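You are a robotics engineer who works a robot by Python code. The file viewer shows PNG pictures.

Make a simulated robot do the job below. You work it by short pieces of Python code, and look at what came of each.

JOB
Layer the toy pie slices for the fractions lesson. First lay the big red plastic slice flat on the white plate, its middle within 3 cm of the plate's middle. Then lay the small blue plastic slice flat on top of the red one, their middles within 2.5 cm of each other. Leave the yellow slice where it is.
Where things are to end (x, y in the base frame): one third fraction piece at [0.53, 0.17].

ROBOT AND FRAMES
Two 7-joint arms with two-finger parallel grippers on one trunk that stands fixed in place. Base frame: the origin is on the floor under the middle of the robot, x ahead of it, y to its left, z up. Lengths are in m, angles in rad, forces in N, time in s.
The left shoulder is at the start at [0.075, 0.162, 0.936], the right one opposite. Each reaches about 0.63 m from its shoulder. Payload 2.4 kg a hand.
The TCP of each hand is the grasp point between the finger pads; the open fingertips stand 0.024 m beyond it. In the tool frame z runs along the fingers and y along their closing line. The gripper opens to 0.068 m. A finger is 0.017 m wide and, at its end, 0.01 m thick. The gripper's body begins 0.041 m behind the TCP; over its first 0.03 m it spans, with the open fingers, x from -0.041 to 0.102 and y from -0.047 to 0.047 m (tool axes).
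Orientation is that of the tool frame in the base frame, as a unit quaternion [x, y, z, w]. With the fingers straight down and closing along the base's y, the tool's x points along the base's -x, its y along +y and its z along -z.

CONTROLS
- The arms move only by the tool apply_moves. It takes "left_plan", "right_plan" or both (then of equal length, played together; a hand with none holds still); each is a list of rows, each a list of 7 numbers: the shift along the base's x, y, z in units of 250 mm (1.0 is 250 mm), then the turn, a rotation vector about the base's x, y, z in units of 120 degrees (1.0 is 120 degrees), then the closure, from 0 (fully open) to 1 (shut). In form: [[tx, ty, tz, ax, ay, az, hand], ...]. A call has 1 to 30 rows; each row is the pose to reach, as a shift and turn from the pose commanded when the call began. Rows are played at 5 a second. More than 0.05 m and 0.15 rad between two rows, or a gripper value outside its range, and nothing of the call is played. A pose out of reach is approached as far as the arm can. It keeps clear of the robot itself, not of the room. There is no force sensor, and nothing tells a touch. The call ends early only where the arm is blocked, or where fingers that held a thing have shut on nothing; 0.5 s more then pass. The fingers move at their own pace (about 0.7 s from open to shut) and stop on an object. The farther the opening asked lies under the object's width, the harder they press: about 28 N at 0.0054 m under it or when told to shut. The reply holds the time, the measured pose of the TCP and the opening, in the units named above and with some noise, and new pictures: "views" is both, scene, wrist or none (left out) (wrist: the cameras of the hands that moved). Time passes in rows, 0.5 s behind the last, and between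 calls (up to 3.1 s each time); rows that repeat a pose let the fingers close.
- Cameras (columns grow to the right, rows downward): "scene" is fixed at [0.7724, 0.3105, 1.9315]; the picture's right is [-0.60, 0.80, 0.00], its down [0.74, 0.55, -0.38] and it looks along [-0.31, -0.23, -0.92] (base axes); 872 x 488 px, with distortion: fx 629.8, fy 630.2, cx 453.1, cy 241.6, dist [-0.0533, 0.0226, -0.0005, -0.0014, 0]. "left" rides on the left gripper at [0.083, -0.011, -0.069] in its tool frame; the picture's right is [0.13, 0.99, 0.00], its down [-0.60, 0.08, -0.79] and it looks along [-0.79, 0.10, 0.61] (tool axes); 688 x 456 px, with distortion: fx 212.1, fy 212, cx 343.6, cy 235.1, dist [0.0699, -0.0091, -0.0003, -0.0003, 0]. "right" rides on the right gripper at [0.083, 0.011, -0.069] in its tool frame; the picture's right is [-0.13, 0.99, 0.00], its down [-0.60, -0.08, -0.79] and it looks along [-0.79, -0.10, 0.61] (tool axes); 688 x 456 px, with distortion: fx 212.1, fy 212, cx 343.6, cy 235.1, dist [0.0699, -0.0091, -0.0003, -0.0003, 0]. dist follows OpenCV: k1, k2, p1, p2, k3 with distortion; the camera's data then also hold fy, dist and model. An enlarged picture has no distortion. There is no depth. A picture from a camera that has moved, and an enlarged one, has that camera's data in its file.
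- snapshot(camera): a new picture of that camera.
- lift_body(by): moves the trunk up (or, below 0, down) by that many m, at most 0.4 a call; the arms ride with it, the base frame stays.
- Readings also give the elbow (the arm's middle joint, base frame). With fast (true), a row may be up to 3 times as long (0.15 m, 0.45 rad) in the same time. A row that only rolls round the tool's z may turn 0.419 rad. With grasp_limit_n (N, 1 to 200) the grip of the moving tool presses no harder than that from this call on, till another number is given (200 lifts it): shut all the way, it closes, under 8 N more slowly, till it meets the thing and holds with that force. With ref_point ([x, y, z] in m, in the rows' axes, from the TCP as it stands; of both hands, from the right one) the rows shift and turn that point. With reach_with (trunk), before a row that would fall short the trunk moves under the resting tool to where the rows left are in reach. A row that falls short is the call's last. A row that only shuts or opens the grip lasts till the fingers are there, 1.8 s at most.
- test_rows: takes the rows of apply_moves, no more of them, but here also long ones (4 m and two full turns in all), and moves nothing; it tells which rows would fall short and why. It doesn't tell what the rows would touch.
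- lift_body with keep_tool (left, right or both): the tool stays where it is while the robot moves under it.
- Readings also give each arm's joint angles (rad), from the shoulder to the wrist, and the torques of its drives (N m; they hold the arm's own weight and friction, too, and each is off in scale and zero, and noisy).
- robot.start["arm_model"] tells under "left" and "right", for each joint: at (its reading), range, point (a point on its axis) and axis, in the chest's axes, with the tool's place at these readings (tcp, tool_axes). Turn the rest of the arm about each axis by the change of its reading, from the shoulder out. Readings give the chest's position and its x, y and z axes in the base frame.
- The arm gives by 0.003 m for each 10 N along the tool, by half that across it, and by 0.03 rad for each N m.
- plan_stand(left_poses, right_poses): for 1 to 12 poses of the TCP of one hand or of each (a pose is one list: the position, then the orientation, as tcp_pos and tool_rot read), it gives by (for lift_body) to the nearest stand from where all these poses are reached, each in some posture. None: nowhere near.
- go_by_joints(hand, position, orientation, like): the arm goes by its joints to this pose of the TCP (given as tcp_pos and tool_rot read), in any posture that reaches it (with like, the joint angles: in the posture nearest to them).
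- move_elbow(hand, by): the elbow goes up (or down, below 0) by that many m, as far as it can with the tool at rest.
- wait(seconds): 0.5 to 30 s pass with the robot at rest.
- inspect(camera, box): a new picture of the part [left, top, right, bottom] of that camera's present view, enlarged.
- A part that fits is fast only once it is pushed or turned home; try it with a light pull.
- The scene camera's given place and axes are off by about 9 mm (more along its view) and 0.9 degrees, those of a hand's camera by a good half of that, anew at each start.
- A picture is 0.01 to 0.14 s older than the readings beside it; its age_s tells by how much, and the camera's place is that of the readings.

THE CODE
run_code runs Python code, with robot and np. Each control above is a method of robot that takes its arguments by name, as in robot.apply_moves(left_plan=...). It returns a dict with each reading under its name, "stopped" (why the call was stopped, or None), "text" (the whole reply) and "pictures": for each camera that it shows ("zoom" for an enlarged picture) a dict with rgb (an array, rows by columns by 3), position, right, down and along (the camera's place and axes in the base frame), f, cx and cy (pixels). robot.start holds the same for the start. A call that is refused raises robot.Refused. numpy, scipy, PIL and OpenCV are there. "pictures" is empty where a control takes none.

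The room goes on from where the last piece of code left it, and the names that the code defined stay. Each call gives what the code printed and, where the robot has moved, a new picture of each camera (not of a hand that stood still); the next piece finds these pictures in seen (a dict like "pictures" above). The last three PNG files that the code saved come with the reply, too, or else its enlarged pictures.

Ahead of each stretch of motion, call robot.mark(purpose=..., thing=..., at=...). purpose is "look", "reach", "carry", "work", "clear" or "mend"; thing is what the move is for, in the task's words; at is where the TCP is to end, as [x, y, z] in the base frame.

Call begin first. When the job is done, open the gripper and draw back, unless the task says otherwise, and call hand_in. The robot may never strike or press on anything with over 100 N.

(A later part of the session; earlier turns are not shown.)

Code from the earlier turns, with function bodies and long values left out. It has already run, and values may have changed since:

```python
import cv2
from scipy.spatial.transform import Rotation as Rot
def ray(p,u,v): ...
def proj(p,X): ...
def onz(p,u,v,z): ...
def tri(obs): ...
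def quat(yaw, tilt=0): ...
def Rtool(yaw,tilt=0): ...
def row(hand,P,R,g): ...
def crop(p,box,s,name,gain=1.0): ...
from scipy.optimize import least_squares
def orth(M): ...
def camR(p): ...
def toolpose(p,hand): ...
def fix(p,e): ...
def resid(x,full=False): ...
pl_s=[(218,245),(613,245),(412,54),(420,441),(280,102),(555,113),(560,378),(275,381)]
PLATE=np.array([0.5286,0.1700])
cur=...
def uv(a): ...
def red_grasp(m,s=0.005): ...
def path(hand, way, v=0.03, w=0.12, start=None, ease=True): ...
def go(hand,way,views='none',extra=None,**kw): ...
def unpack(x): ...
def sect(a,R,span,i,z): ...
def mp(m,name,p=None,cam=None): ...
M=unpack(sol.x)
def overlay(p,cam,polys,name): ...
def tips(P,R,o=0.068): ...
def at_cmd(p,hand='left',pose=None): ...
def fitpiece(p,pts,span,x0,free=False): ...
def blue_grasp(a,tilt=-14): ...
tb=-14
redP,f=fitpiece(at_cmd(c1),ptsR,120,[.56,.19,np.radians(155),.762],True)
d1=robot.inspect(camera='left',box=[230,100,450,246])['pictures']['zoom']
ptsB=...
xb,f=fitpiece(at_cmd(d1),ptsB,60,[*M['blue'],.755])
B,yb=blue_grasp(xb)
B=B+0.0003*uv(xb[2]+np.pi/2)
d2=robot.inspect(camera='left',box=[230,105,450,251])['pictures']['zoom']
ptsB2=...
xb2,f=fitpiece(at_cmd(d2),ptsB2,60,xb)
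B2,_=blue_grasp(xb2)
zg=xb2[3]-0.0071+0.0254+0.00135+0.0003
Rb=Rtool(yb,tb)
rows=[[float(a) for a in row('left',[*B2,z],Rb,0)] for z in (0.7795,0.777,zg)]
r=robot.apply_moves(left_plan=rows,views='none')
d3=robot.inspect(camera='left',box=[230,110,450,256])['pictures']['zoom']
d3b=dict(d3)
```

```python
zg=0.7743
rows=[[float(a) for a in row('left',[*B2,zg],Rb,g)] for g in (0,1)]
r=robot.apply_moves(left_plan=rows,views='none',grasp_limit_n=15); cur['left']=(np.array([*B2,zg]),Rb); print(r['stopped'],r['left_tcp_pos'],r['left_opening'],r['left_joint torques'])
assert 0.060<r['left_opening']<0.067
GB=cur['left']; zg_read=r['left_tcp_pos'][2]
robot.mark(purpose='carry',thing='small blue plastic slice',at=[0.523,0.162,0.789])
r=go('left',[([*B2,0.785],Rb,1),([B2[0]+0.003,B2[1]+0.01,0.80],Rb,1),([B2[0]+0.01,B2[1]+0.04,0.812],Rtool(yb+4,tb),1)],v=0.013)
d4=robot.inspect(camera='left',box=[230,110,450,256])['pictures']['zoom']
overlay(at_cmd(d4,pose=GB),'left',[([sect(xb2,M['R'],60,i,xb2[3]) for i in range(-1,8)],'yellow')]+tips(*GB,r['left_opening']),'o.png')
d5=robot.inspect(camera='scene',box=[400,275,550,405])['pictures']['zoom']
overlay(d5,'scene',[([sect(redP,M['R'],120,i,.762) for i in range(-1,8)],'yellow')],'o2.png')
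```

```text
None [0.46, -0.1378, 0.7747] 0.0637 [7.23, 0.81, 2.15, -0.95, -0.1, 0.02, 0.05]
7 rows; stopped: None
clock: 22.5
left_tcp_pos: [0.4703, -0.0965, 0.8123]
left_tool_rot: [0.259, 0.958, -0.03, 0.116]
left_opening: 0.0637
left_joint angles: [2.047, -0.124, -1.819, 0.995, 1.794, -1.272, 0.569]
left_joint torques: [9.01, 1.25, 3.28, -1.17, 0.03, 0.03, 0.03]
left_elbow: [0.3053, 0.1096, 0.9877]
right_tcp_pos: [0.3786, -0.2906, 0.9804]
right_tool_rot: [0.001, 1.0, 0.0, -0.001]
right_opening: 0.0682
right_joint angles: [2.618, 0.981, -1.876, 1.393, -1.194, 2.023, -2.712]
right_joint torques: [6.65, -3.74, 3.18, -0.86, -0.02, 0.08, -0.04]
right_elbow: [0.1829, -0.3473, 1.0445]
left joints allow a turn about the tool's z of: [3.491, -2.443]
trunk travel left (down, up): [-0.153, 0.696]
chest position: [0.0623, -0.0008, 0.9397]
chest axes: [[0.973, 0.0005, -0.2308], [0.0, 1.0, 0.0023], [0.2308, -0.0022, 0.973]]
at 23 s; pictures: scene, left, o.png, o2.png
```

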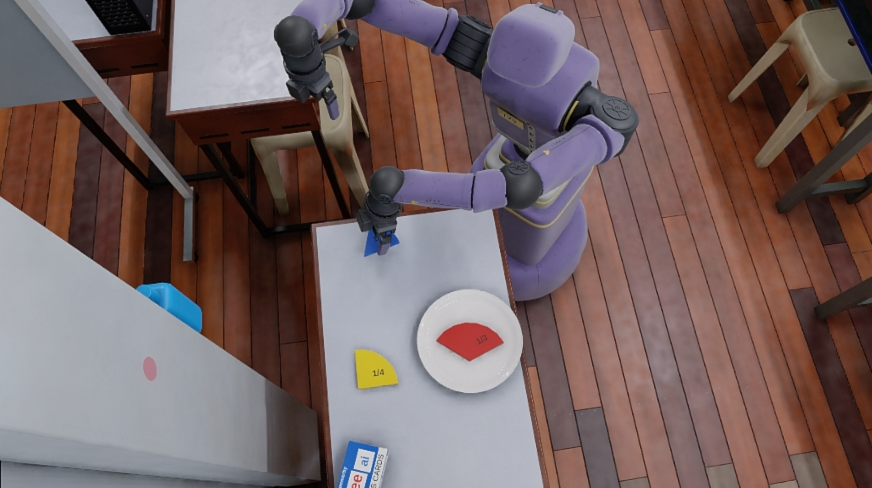

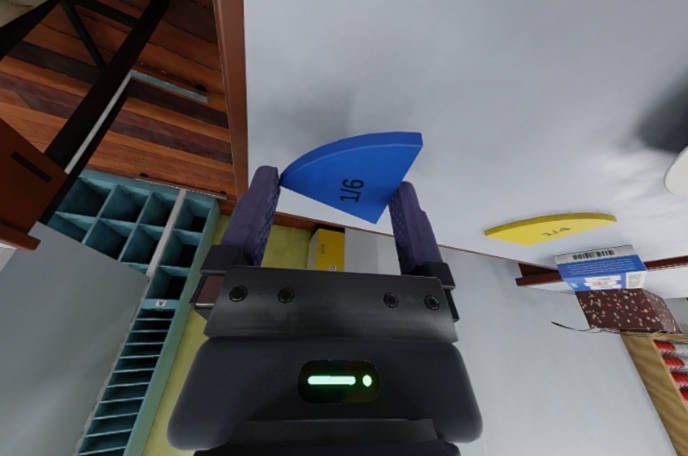

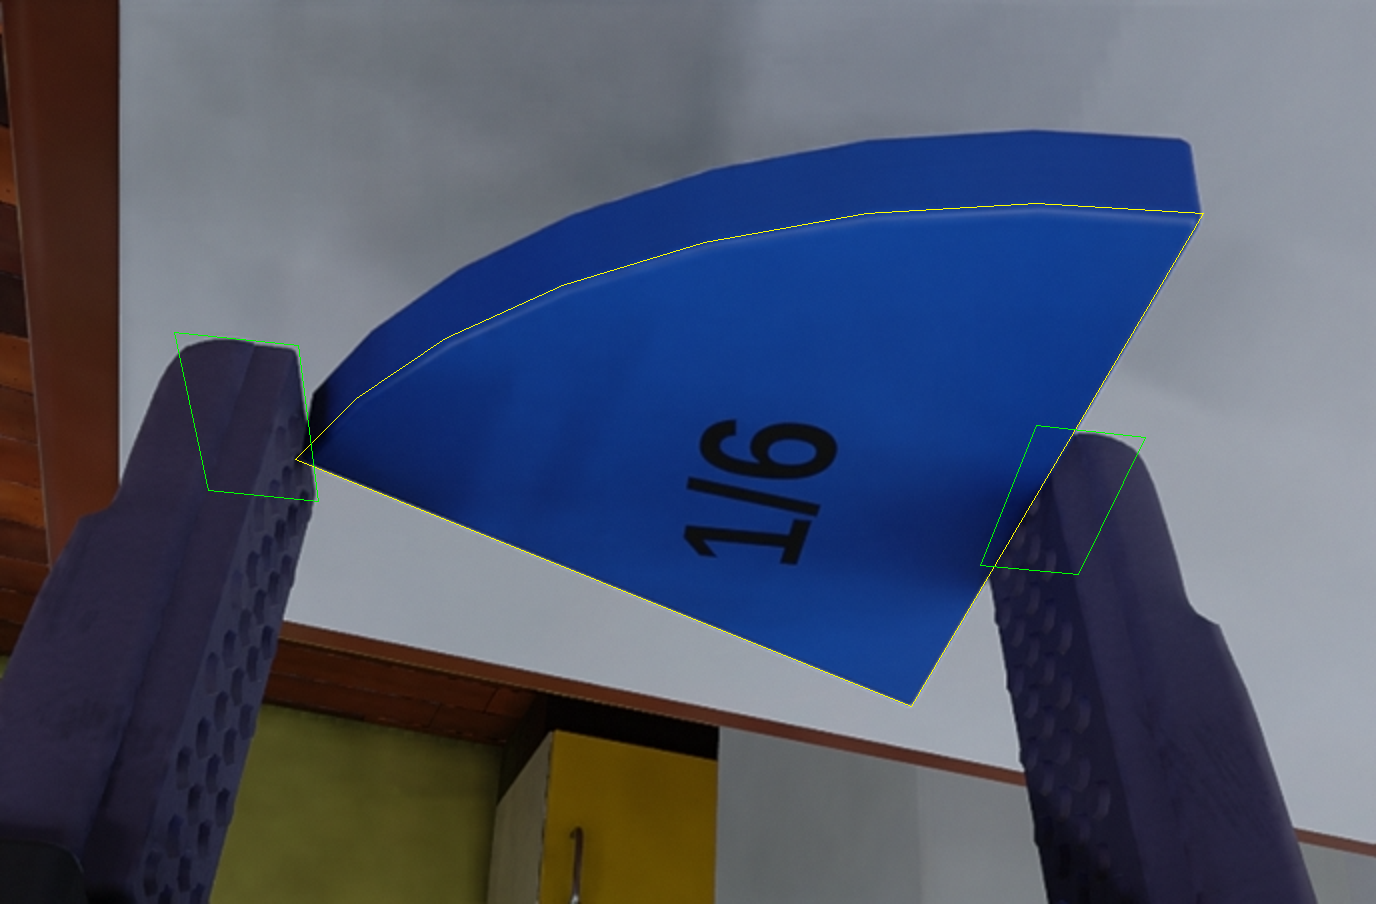

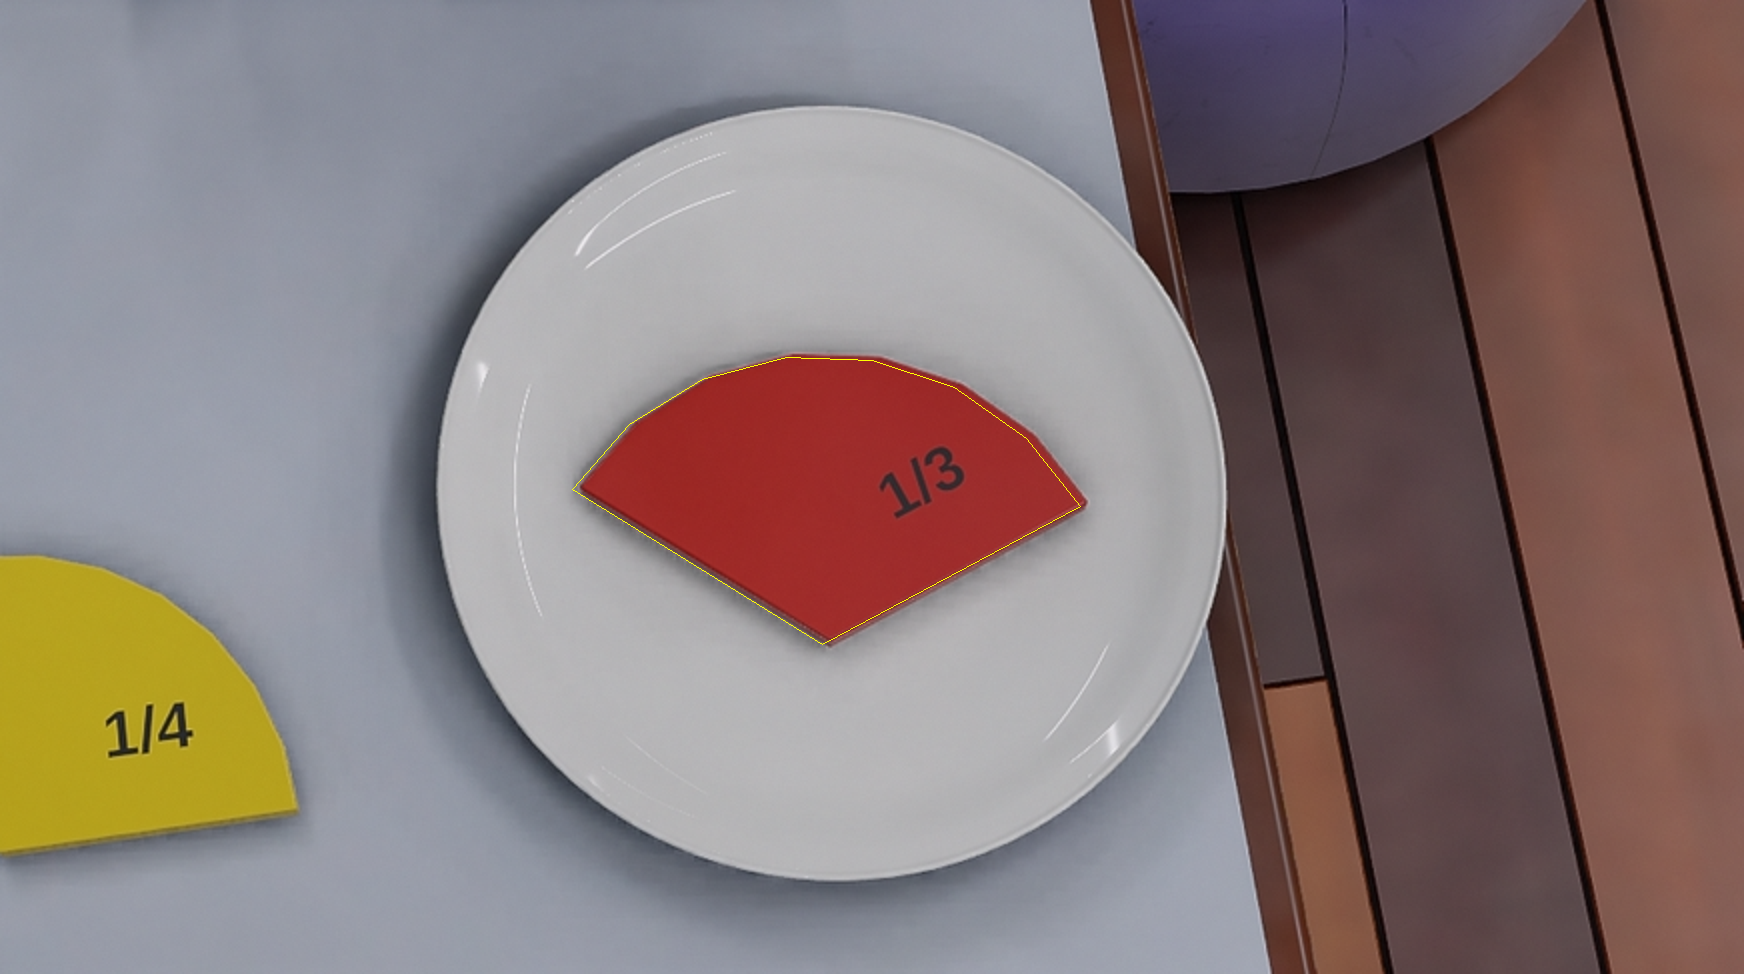

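```python
dth=redP[2]+np.radians(30)-xb2[2]
ypb=yb+np.degrees(dth)
TB=redP[:2]+Rot.from_euler('z',dth).apply([*(B2-xb2[:2]),0])[:2]; print(TB,ypb)
Rpb=Rtool(ypb,tb)
way=[([TB[0]-0.008,TB[1]-0.035,0.82],Rtool(ypb-2,tb),1),([TB[0]-0.001,TB[1]-0.006,0.813],Rpb,1),([*TB,0.796],Rpb,1)]
t=robot.test_rows(left_plan=path('left',way,v=0.026)); print(t['text']); assert 'every row' in t['text']
robot.mark(purpose='carry',thing='small blue plastic slice',at=[float(TB[0]),float(TB[1]),0.789])
r=go('left',way,v=0.026)
e1=robot.inspect(camera='left',box=[210,90,490,276])['pictures']['zoom']
overlay(at_cmd(e1),'left',[([sect(redP,M['R'],120,i,.762) for i in range(-1,8)],'yellow')],'o.png')
e2=robot.inspect(camera='scene',box=[400,275,550,405])['pictures']['zoom']
overlay(e2,'scene',[([sect(redP,M['R'],120,i,.762) for i in range(-1,8)],'yellow')],'o2.png')
```

```text
[0.5225 0.1578] 4.317523097500647
every row is in reach
14 rows; stopped: None
clock: 26.5
left_tcp_pos: [0.523, 0.154, 0.7953]
left_tool_rot: [-0.04, 0.992, 0.007, 0.122]
left_opening: 0.0637
left_joint angles: [2.082, 0.545, -1.97, 1.267, 1.702, -1.23, 0.773]
left_joint torques: [8.78, -0.73, 3.76, -1.08, -0.09, 0.17, 0.03]
left_elbow: [0.2879, 0.2643, 0.9891]
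right_tcp_pos: [0.3785, -0.2912, 0.9797]
right_tool_rot: [0.001, 1.0, 0.0, -0.001]
right_opening: 0.0682
right_joint angles: [2.618, 0.984, -1.878, 1.391, -1.196, 2.025, -2.716]
right_joint torques: [6.91, -3.66, 2.76, -0.84, -0.02, 0.11, -0.01]
right_elbow: [0.1846, -0.3506, 1.0432]
left joints allow a turn about the tool's z of: [3.665, -2.269]
trunk travel left (down, up): [-0.153, 0.696]
chest position: [0.0621, 0.0004, 0.938]
chest axes: [[0.9729, 0.0002, -0.2311], [0.0, 1.0, 0.0008], [0.2311, -0.0008, 0.9729]]
at 26 s; pictures: scene, left, o.png, o2.png
```

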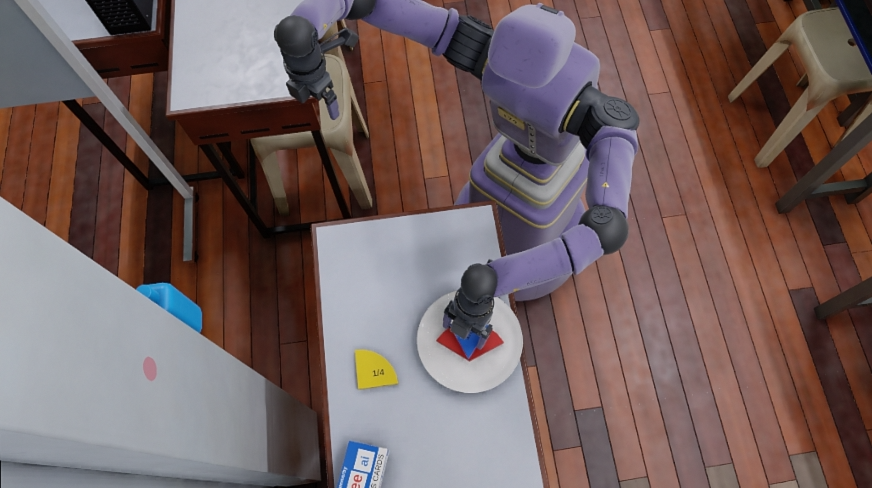

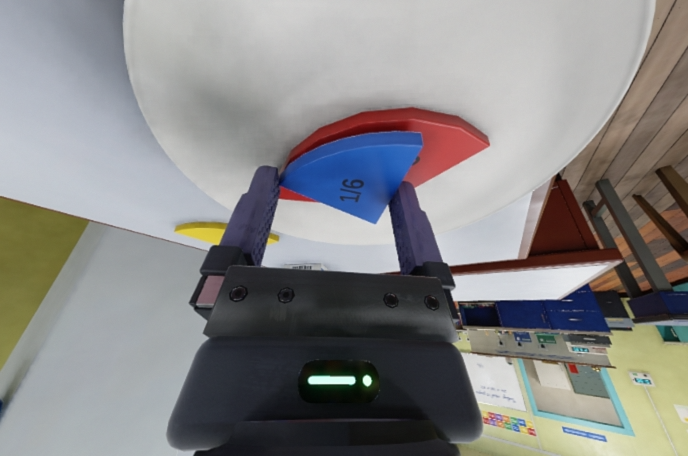

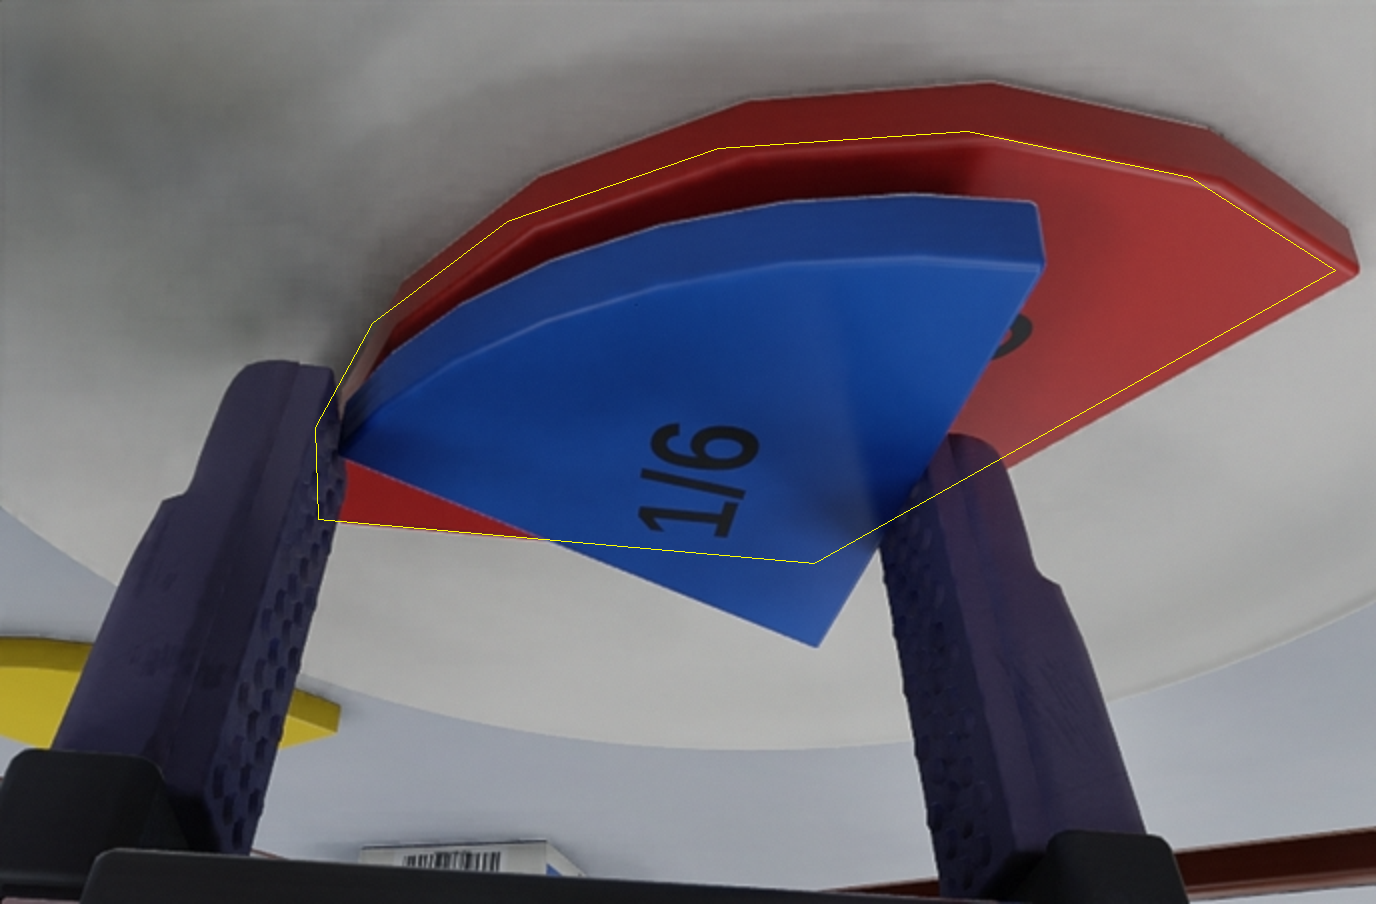

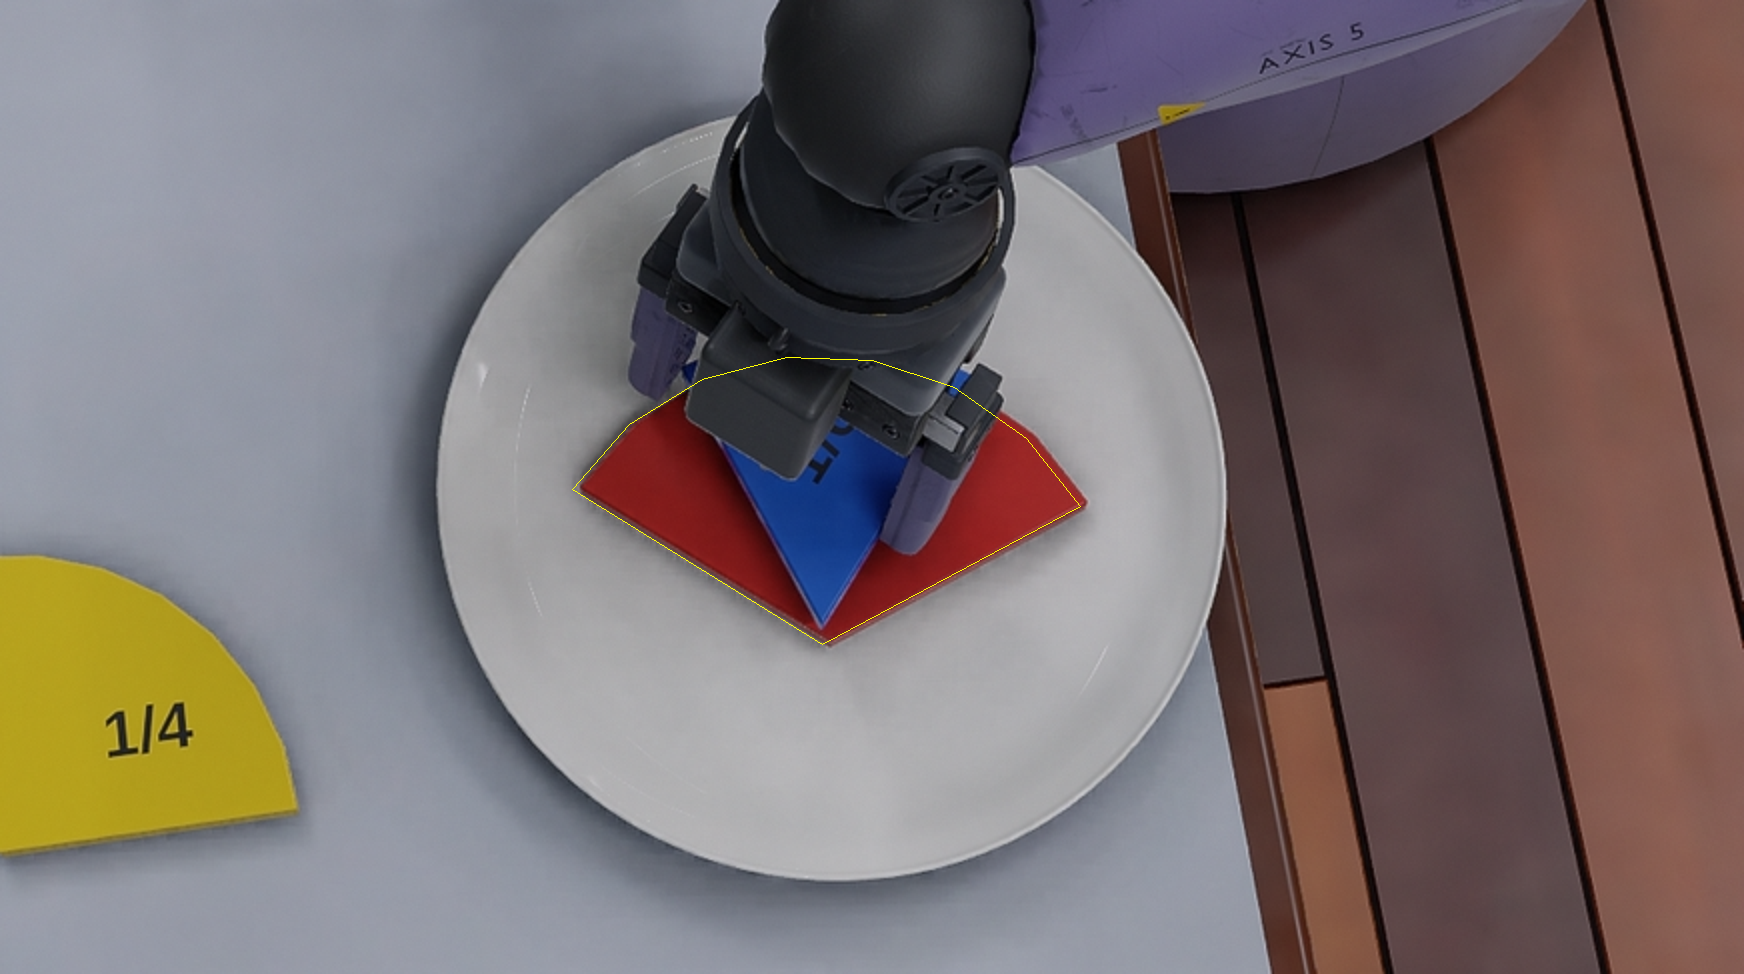

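```python
pr=[(i,l,u/2-.25,v/2-.25) for i,l,u,v in [(0,0,1362,271),(0,1,1349,229),(1,0,1221,177),(1,1,1213,130),(2,0,995,135),(2,1,993,81),(3,0,744,153),(3,1,750,100),(4,0,533,228),(4,1,541,176)]]
xr,f=fitpiece(at_cmd(e1),pr,120,[*redP[:3],.762]); print(xr,f.round(1))
dxy=xr[:2]-redP[:2]; zp=0.7743+(xr[3]-(xb2[3]-0.0071)); print(dxy,zp)
assert np.linalg.norm(dxy)<0.006 and 0.787<zp<0.792
zp=max(zp,0.7892)
TB2=TB+dxy
r=go('left',[([*TB2,0.7925],Rpb,1),([*TB2,zp],Rpb,1)],v=0.004)
e3=robot.inspect(camera='left',box=[210,90,490,276])['pictures']['zoom']
```

```text
[0.5611 0.1959 2.7019 0.7626] [ 1.5  1.7 -0.2 -3.2  0.3  2.5 -2.6 -1.   1.8  0.4 -1.1  0.1  1.8  0.3
 -1.4 -0.1  0.5 -0.6 -0.8 -0.5]
[-0.0007  0.0027] 0.7889924471195374
3 rows; stopped: None
clock: 27.3
left_tcp_pos: [0.5195, 0.1591, 0.7893]
left_tool_rot: [-0.04, 0.992, 0.007, 0.122]
left_opening: 0.0637
left_joint angles: [2.072, 0.562, -1.974, 1.286, 1.689, -1.216, 0.777]
left_joint torques: [9.49, -0.2, 3.73, -1.04, -0.01, 0.0, 0.06]
left_elbow: [0.2868, 0.2702, 0.9832]
right_tcp_pos: [0.3785, -0.2911, 0.9798]
right_tool_rot: [0.001, 1.0, 0.0, -0.001]
right_opening: 0.0682
right_joint angles: [2.618, 0.984, -1.876, 1.391, -1.196, 2.025, -2.716]
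right_joint torques: [7.07, -3.43, 2.81, -0.91, -0.05, 0.09, -0.02]
right_elbow: [0.1846, -0.3506, 1.0432]
left joints allow a turn about the tool's z of: [3.665, -2.269]
trunk travel left (down, up): [-0.153, 0.696]
chest position: [0.0621, 0.0005, 0.938]
chest axes: [[0.9729, 0.0002, -0.2311], [0.0, 1.0, 0.0007], [0.2311, -0.0007, 0.9729]]
at 27 s; pictures: scene, left, 174_zoom.png
```

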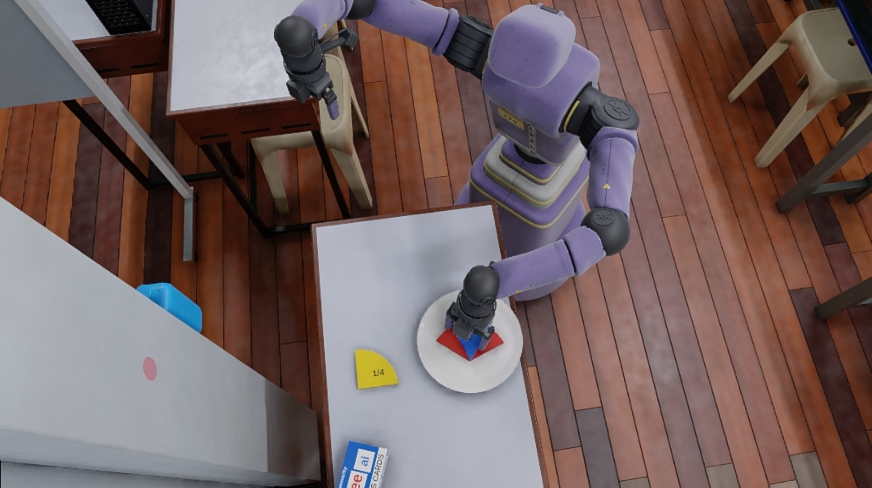

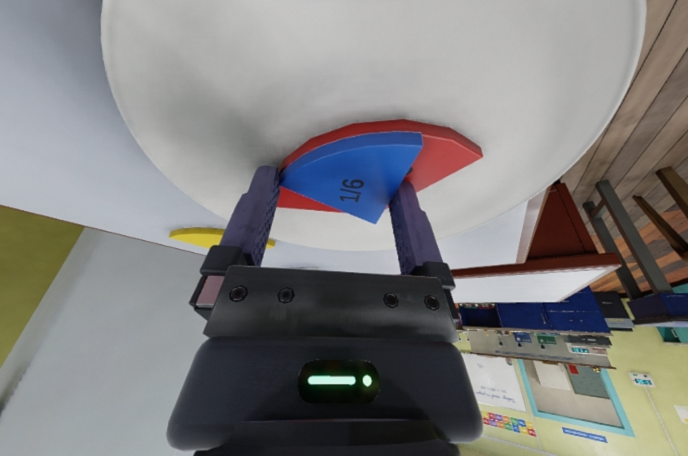

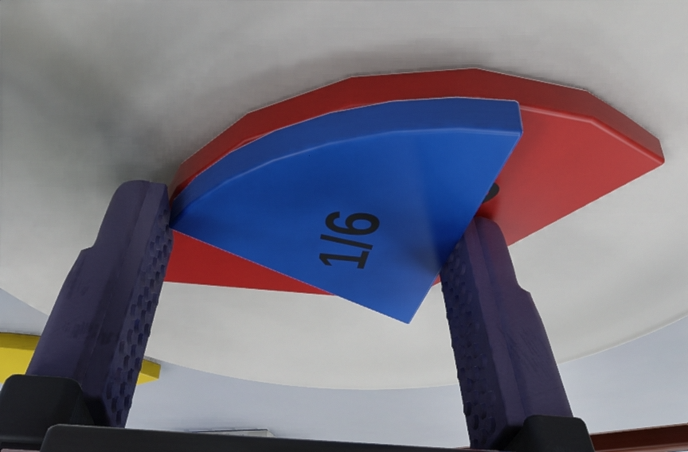

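```python
END=[0.42,0.23,0.93]
robot.mark(purpose='clear',thing='small blue plastic slice',at=END)
st=(np.array([*TB2,0.803]),Rpb)
way=[([TB2[0]-0.005,TB2[1]+0.002,0.835],Rpb,0),(END,Rtool(0,-8),0)]
rows=[[float(a) for a in row('left',[*TB2,z],Rpb,0)] for z in (zp,0.794,0.803)]+path('left',way,v=0.032,start=st)
t=robot.test_rows(left_plan=rows); assert 'every row' in t['text'],t['text']
r=robot.apply_moves(left_plan=rows,views='none'); cur['left']=(np.array(END),way[-1][1]); print(r['stopped'],r['left_tcp_pos'],r['left_opening'])
h1=robot.inspect(camera='scene',box=[400,275,550,405])['pictures']['zoom']
pl=robot.snapshot(camera='left')['pictures']['left']
u,v=proj(fix(pl,M['left']),[*PLATE,.76]); print(u,v)
h2=robot.inspect(camera='left',box=[int(u-90),max(0,int(v-60)),int(u+90),int(v+60)])['pictures']['zoom']
im=h1['rgb'].astype(int); q=fix(h1,M['scene'])
mb=(im[...,2]>im[...,0]+70); mr=(im[...,0]>im[...,1]+70)&(im[...,0]>im[...,2]+70); mr[:,:270]=0; mr[:,570:]=0; mr[:150]=0
def cen(mask,z):
    ys,xs=np.nonzero(cv2.morphologyEx(mask.astype(np.uint8),cv2.MORPH_OPEN,np.ones((3,3)))); m=cv2.moments(cv2.convexHull(np.c_[xs,ys].astype(np.int32)))
    return onz(q,m['m10']/m['m00'],m['m01']/m['m00'],z)
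cr=cen(mr|mb,.762); cb=cen(mb,.768)
Q=np.array([onz(q,u,v,.766) for u,v in pl_s])[:,:2]; pc=least_squares(lambda c:np.linalg.norm(Q-c[:2],axis=1)-c[2],[.53,.17,.1]).x
print('red',cr,'blue',cb,'plate',pc,np.linalg.norm(cr[:2]-pc[:2]),np.linalg.norm(cr[:2]-cb[:2]))
```

```text
None [0.4198, 0.2314, 0.9298] 0.0679
283.6224789712169 150.60992384316378
red [0.5255 0.1715 0.762 ] blue [0.52   0.1689 0.768 ] plate [0.5279 0.1707 0.0996] 0.0024979102632184946 0.006120773122032496
at 30 s; pictures: scene, left, 178_zoom.png, 180_zoom.png
```

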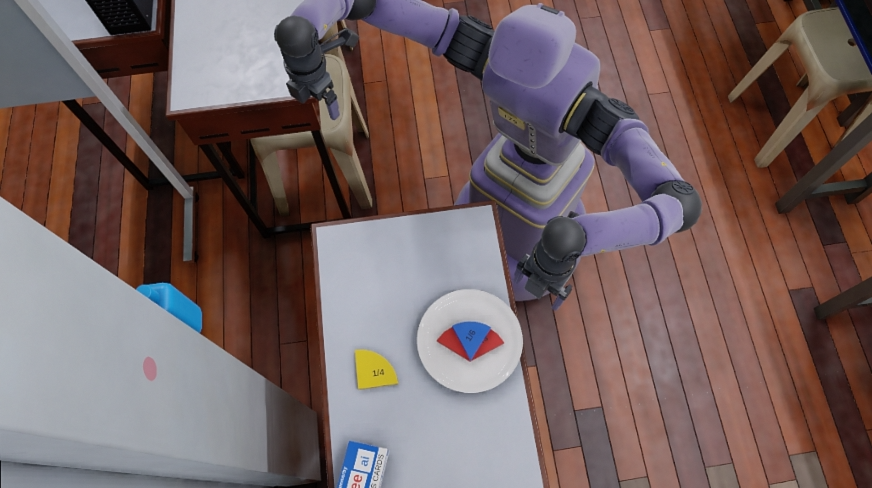

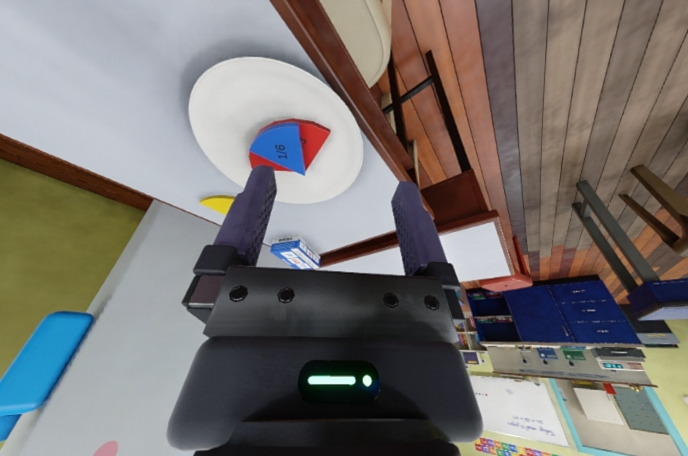

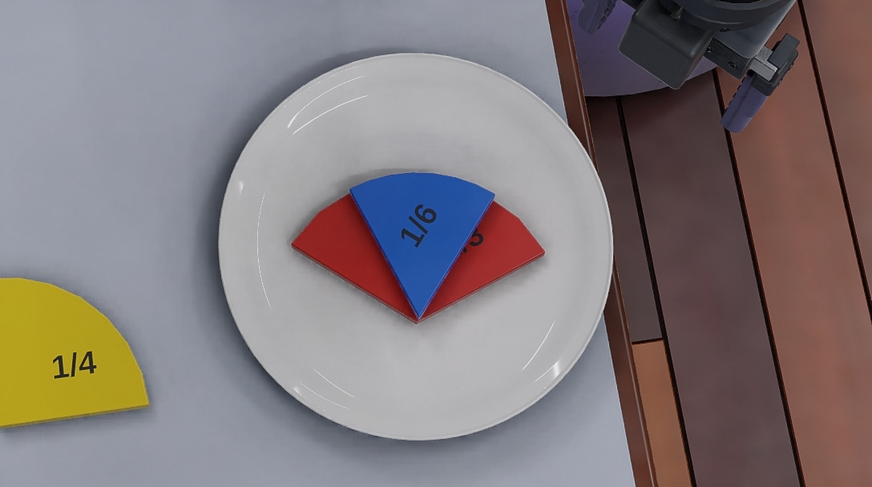

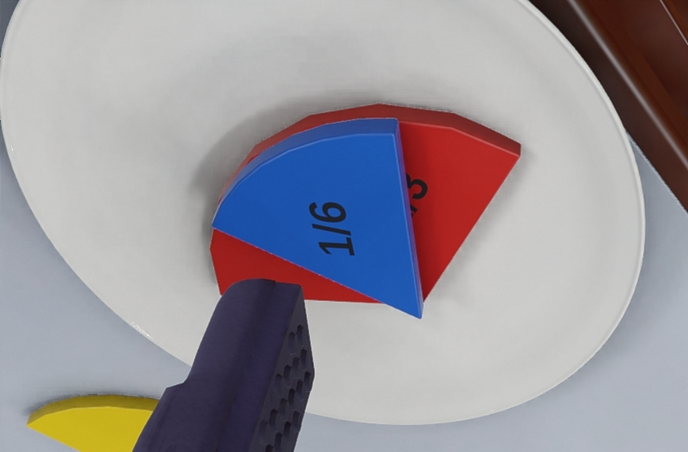

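Request:
hand_in()

```text
Handed in.
```

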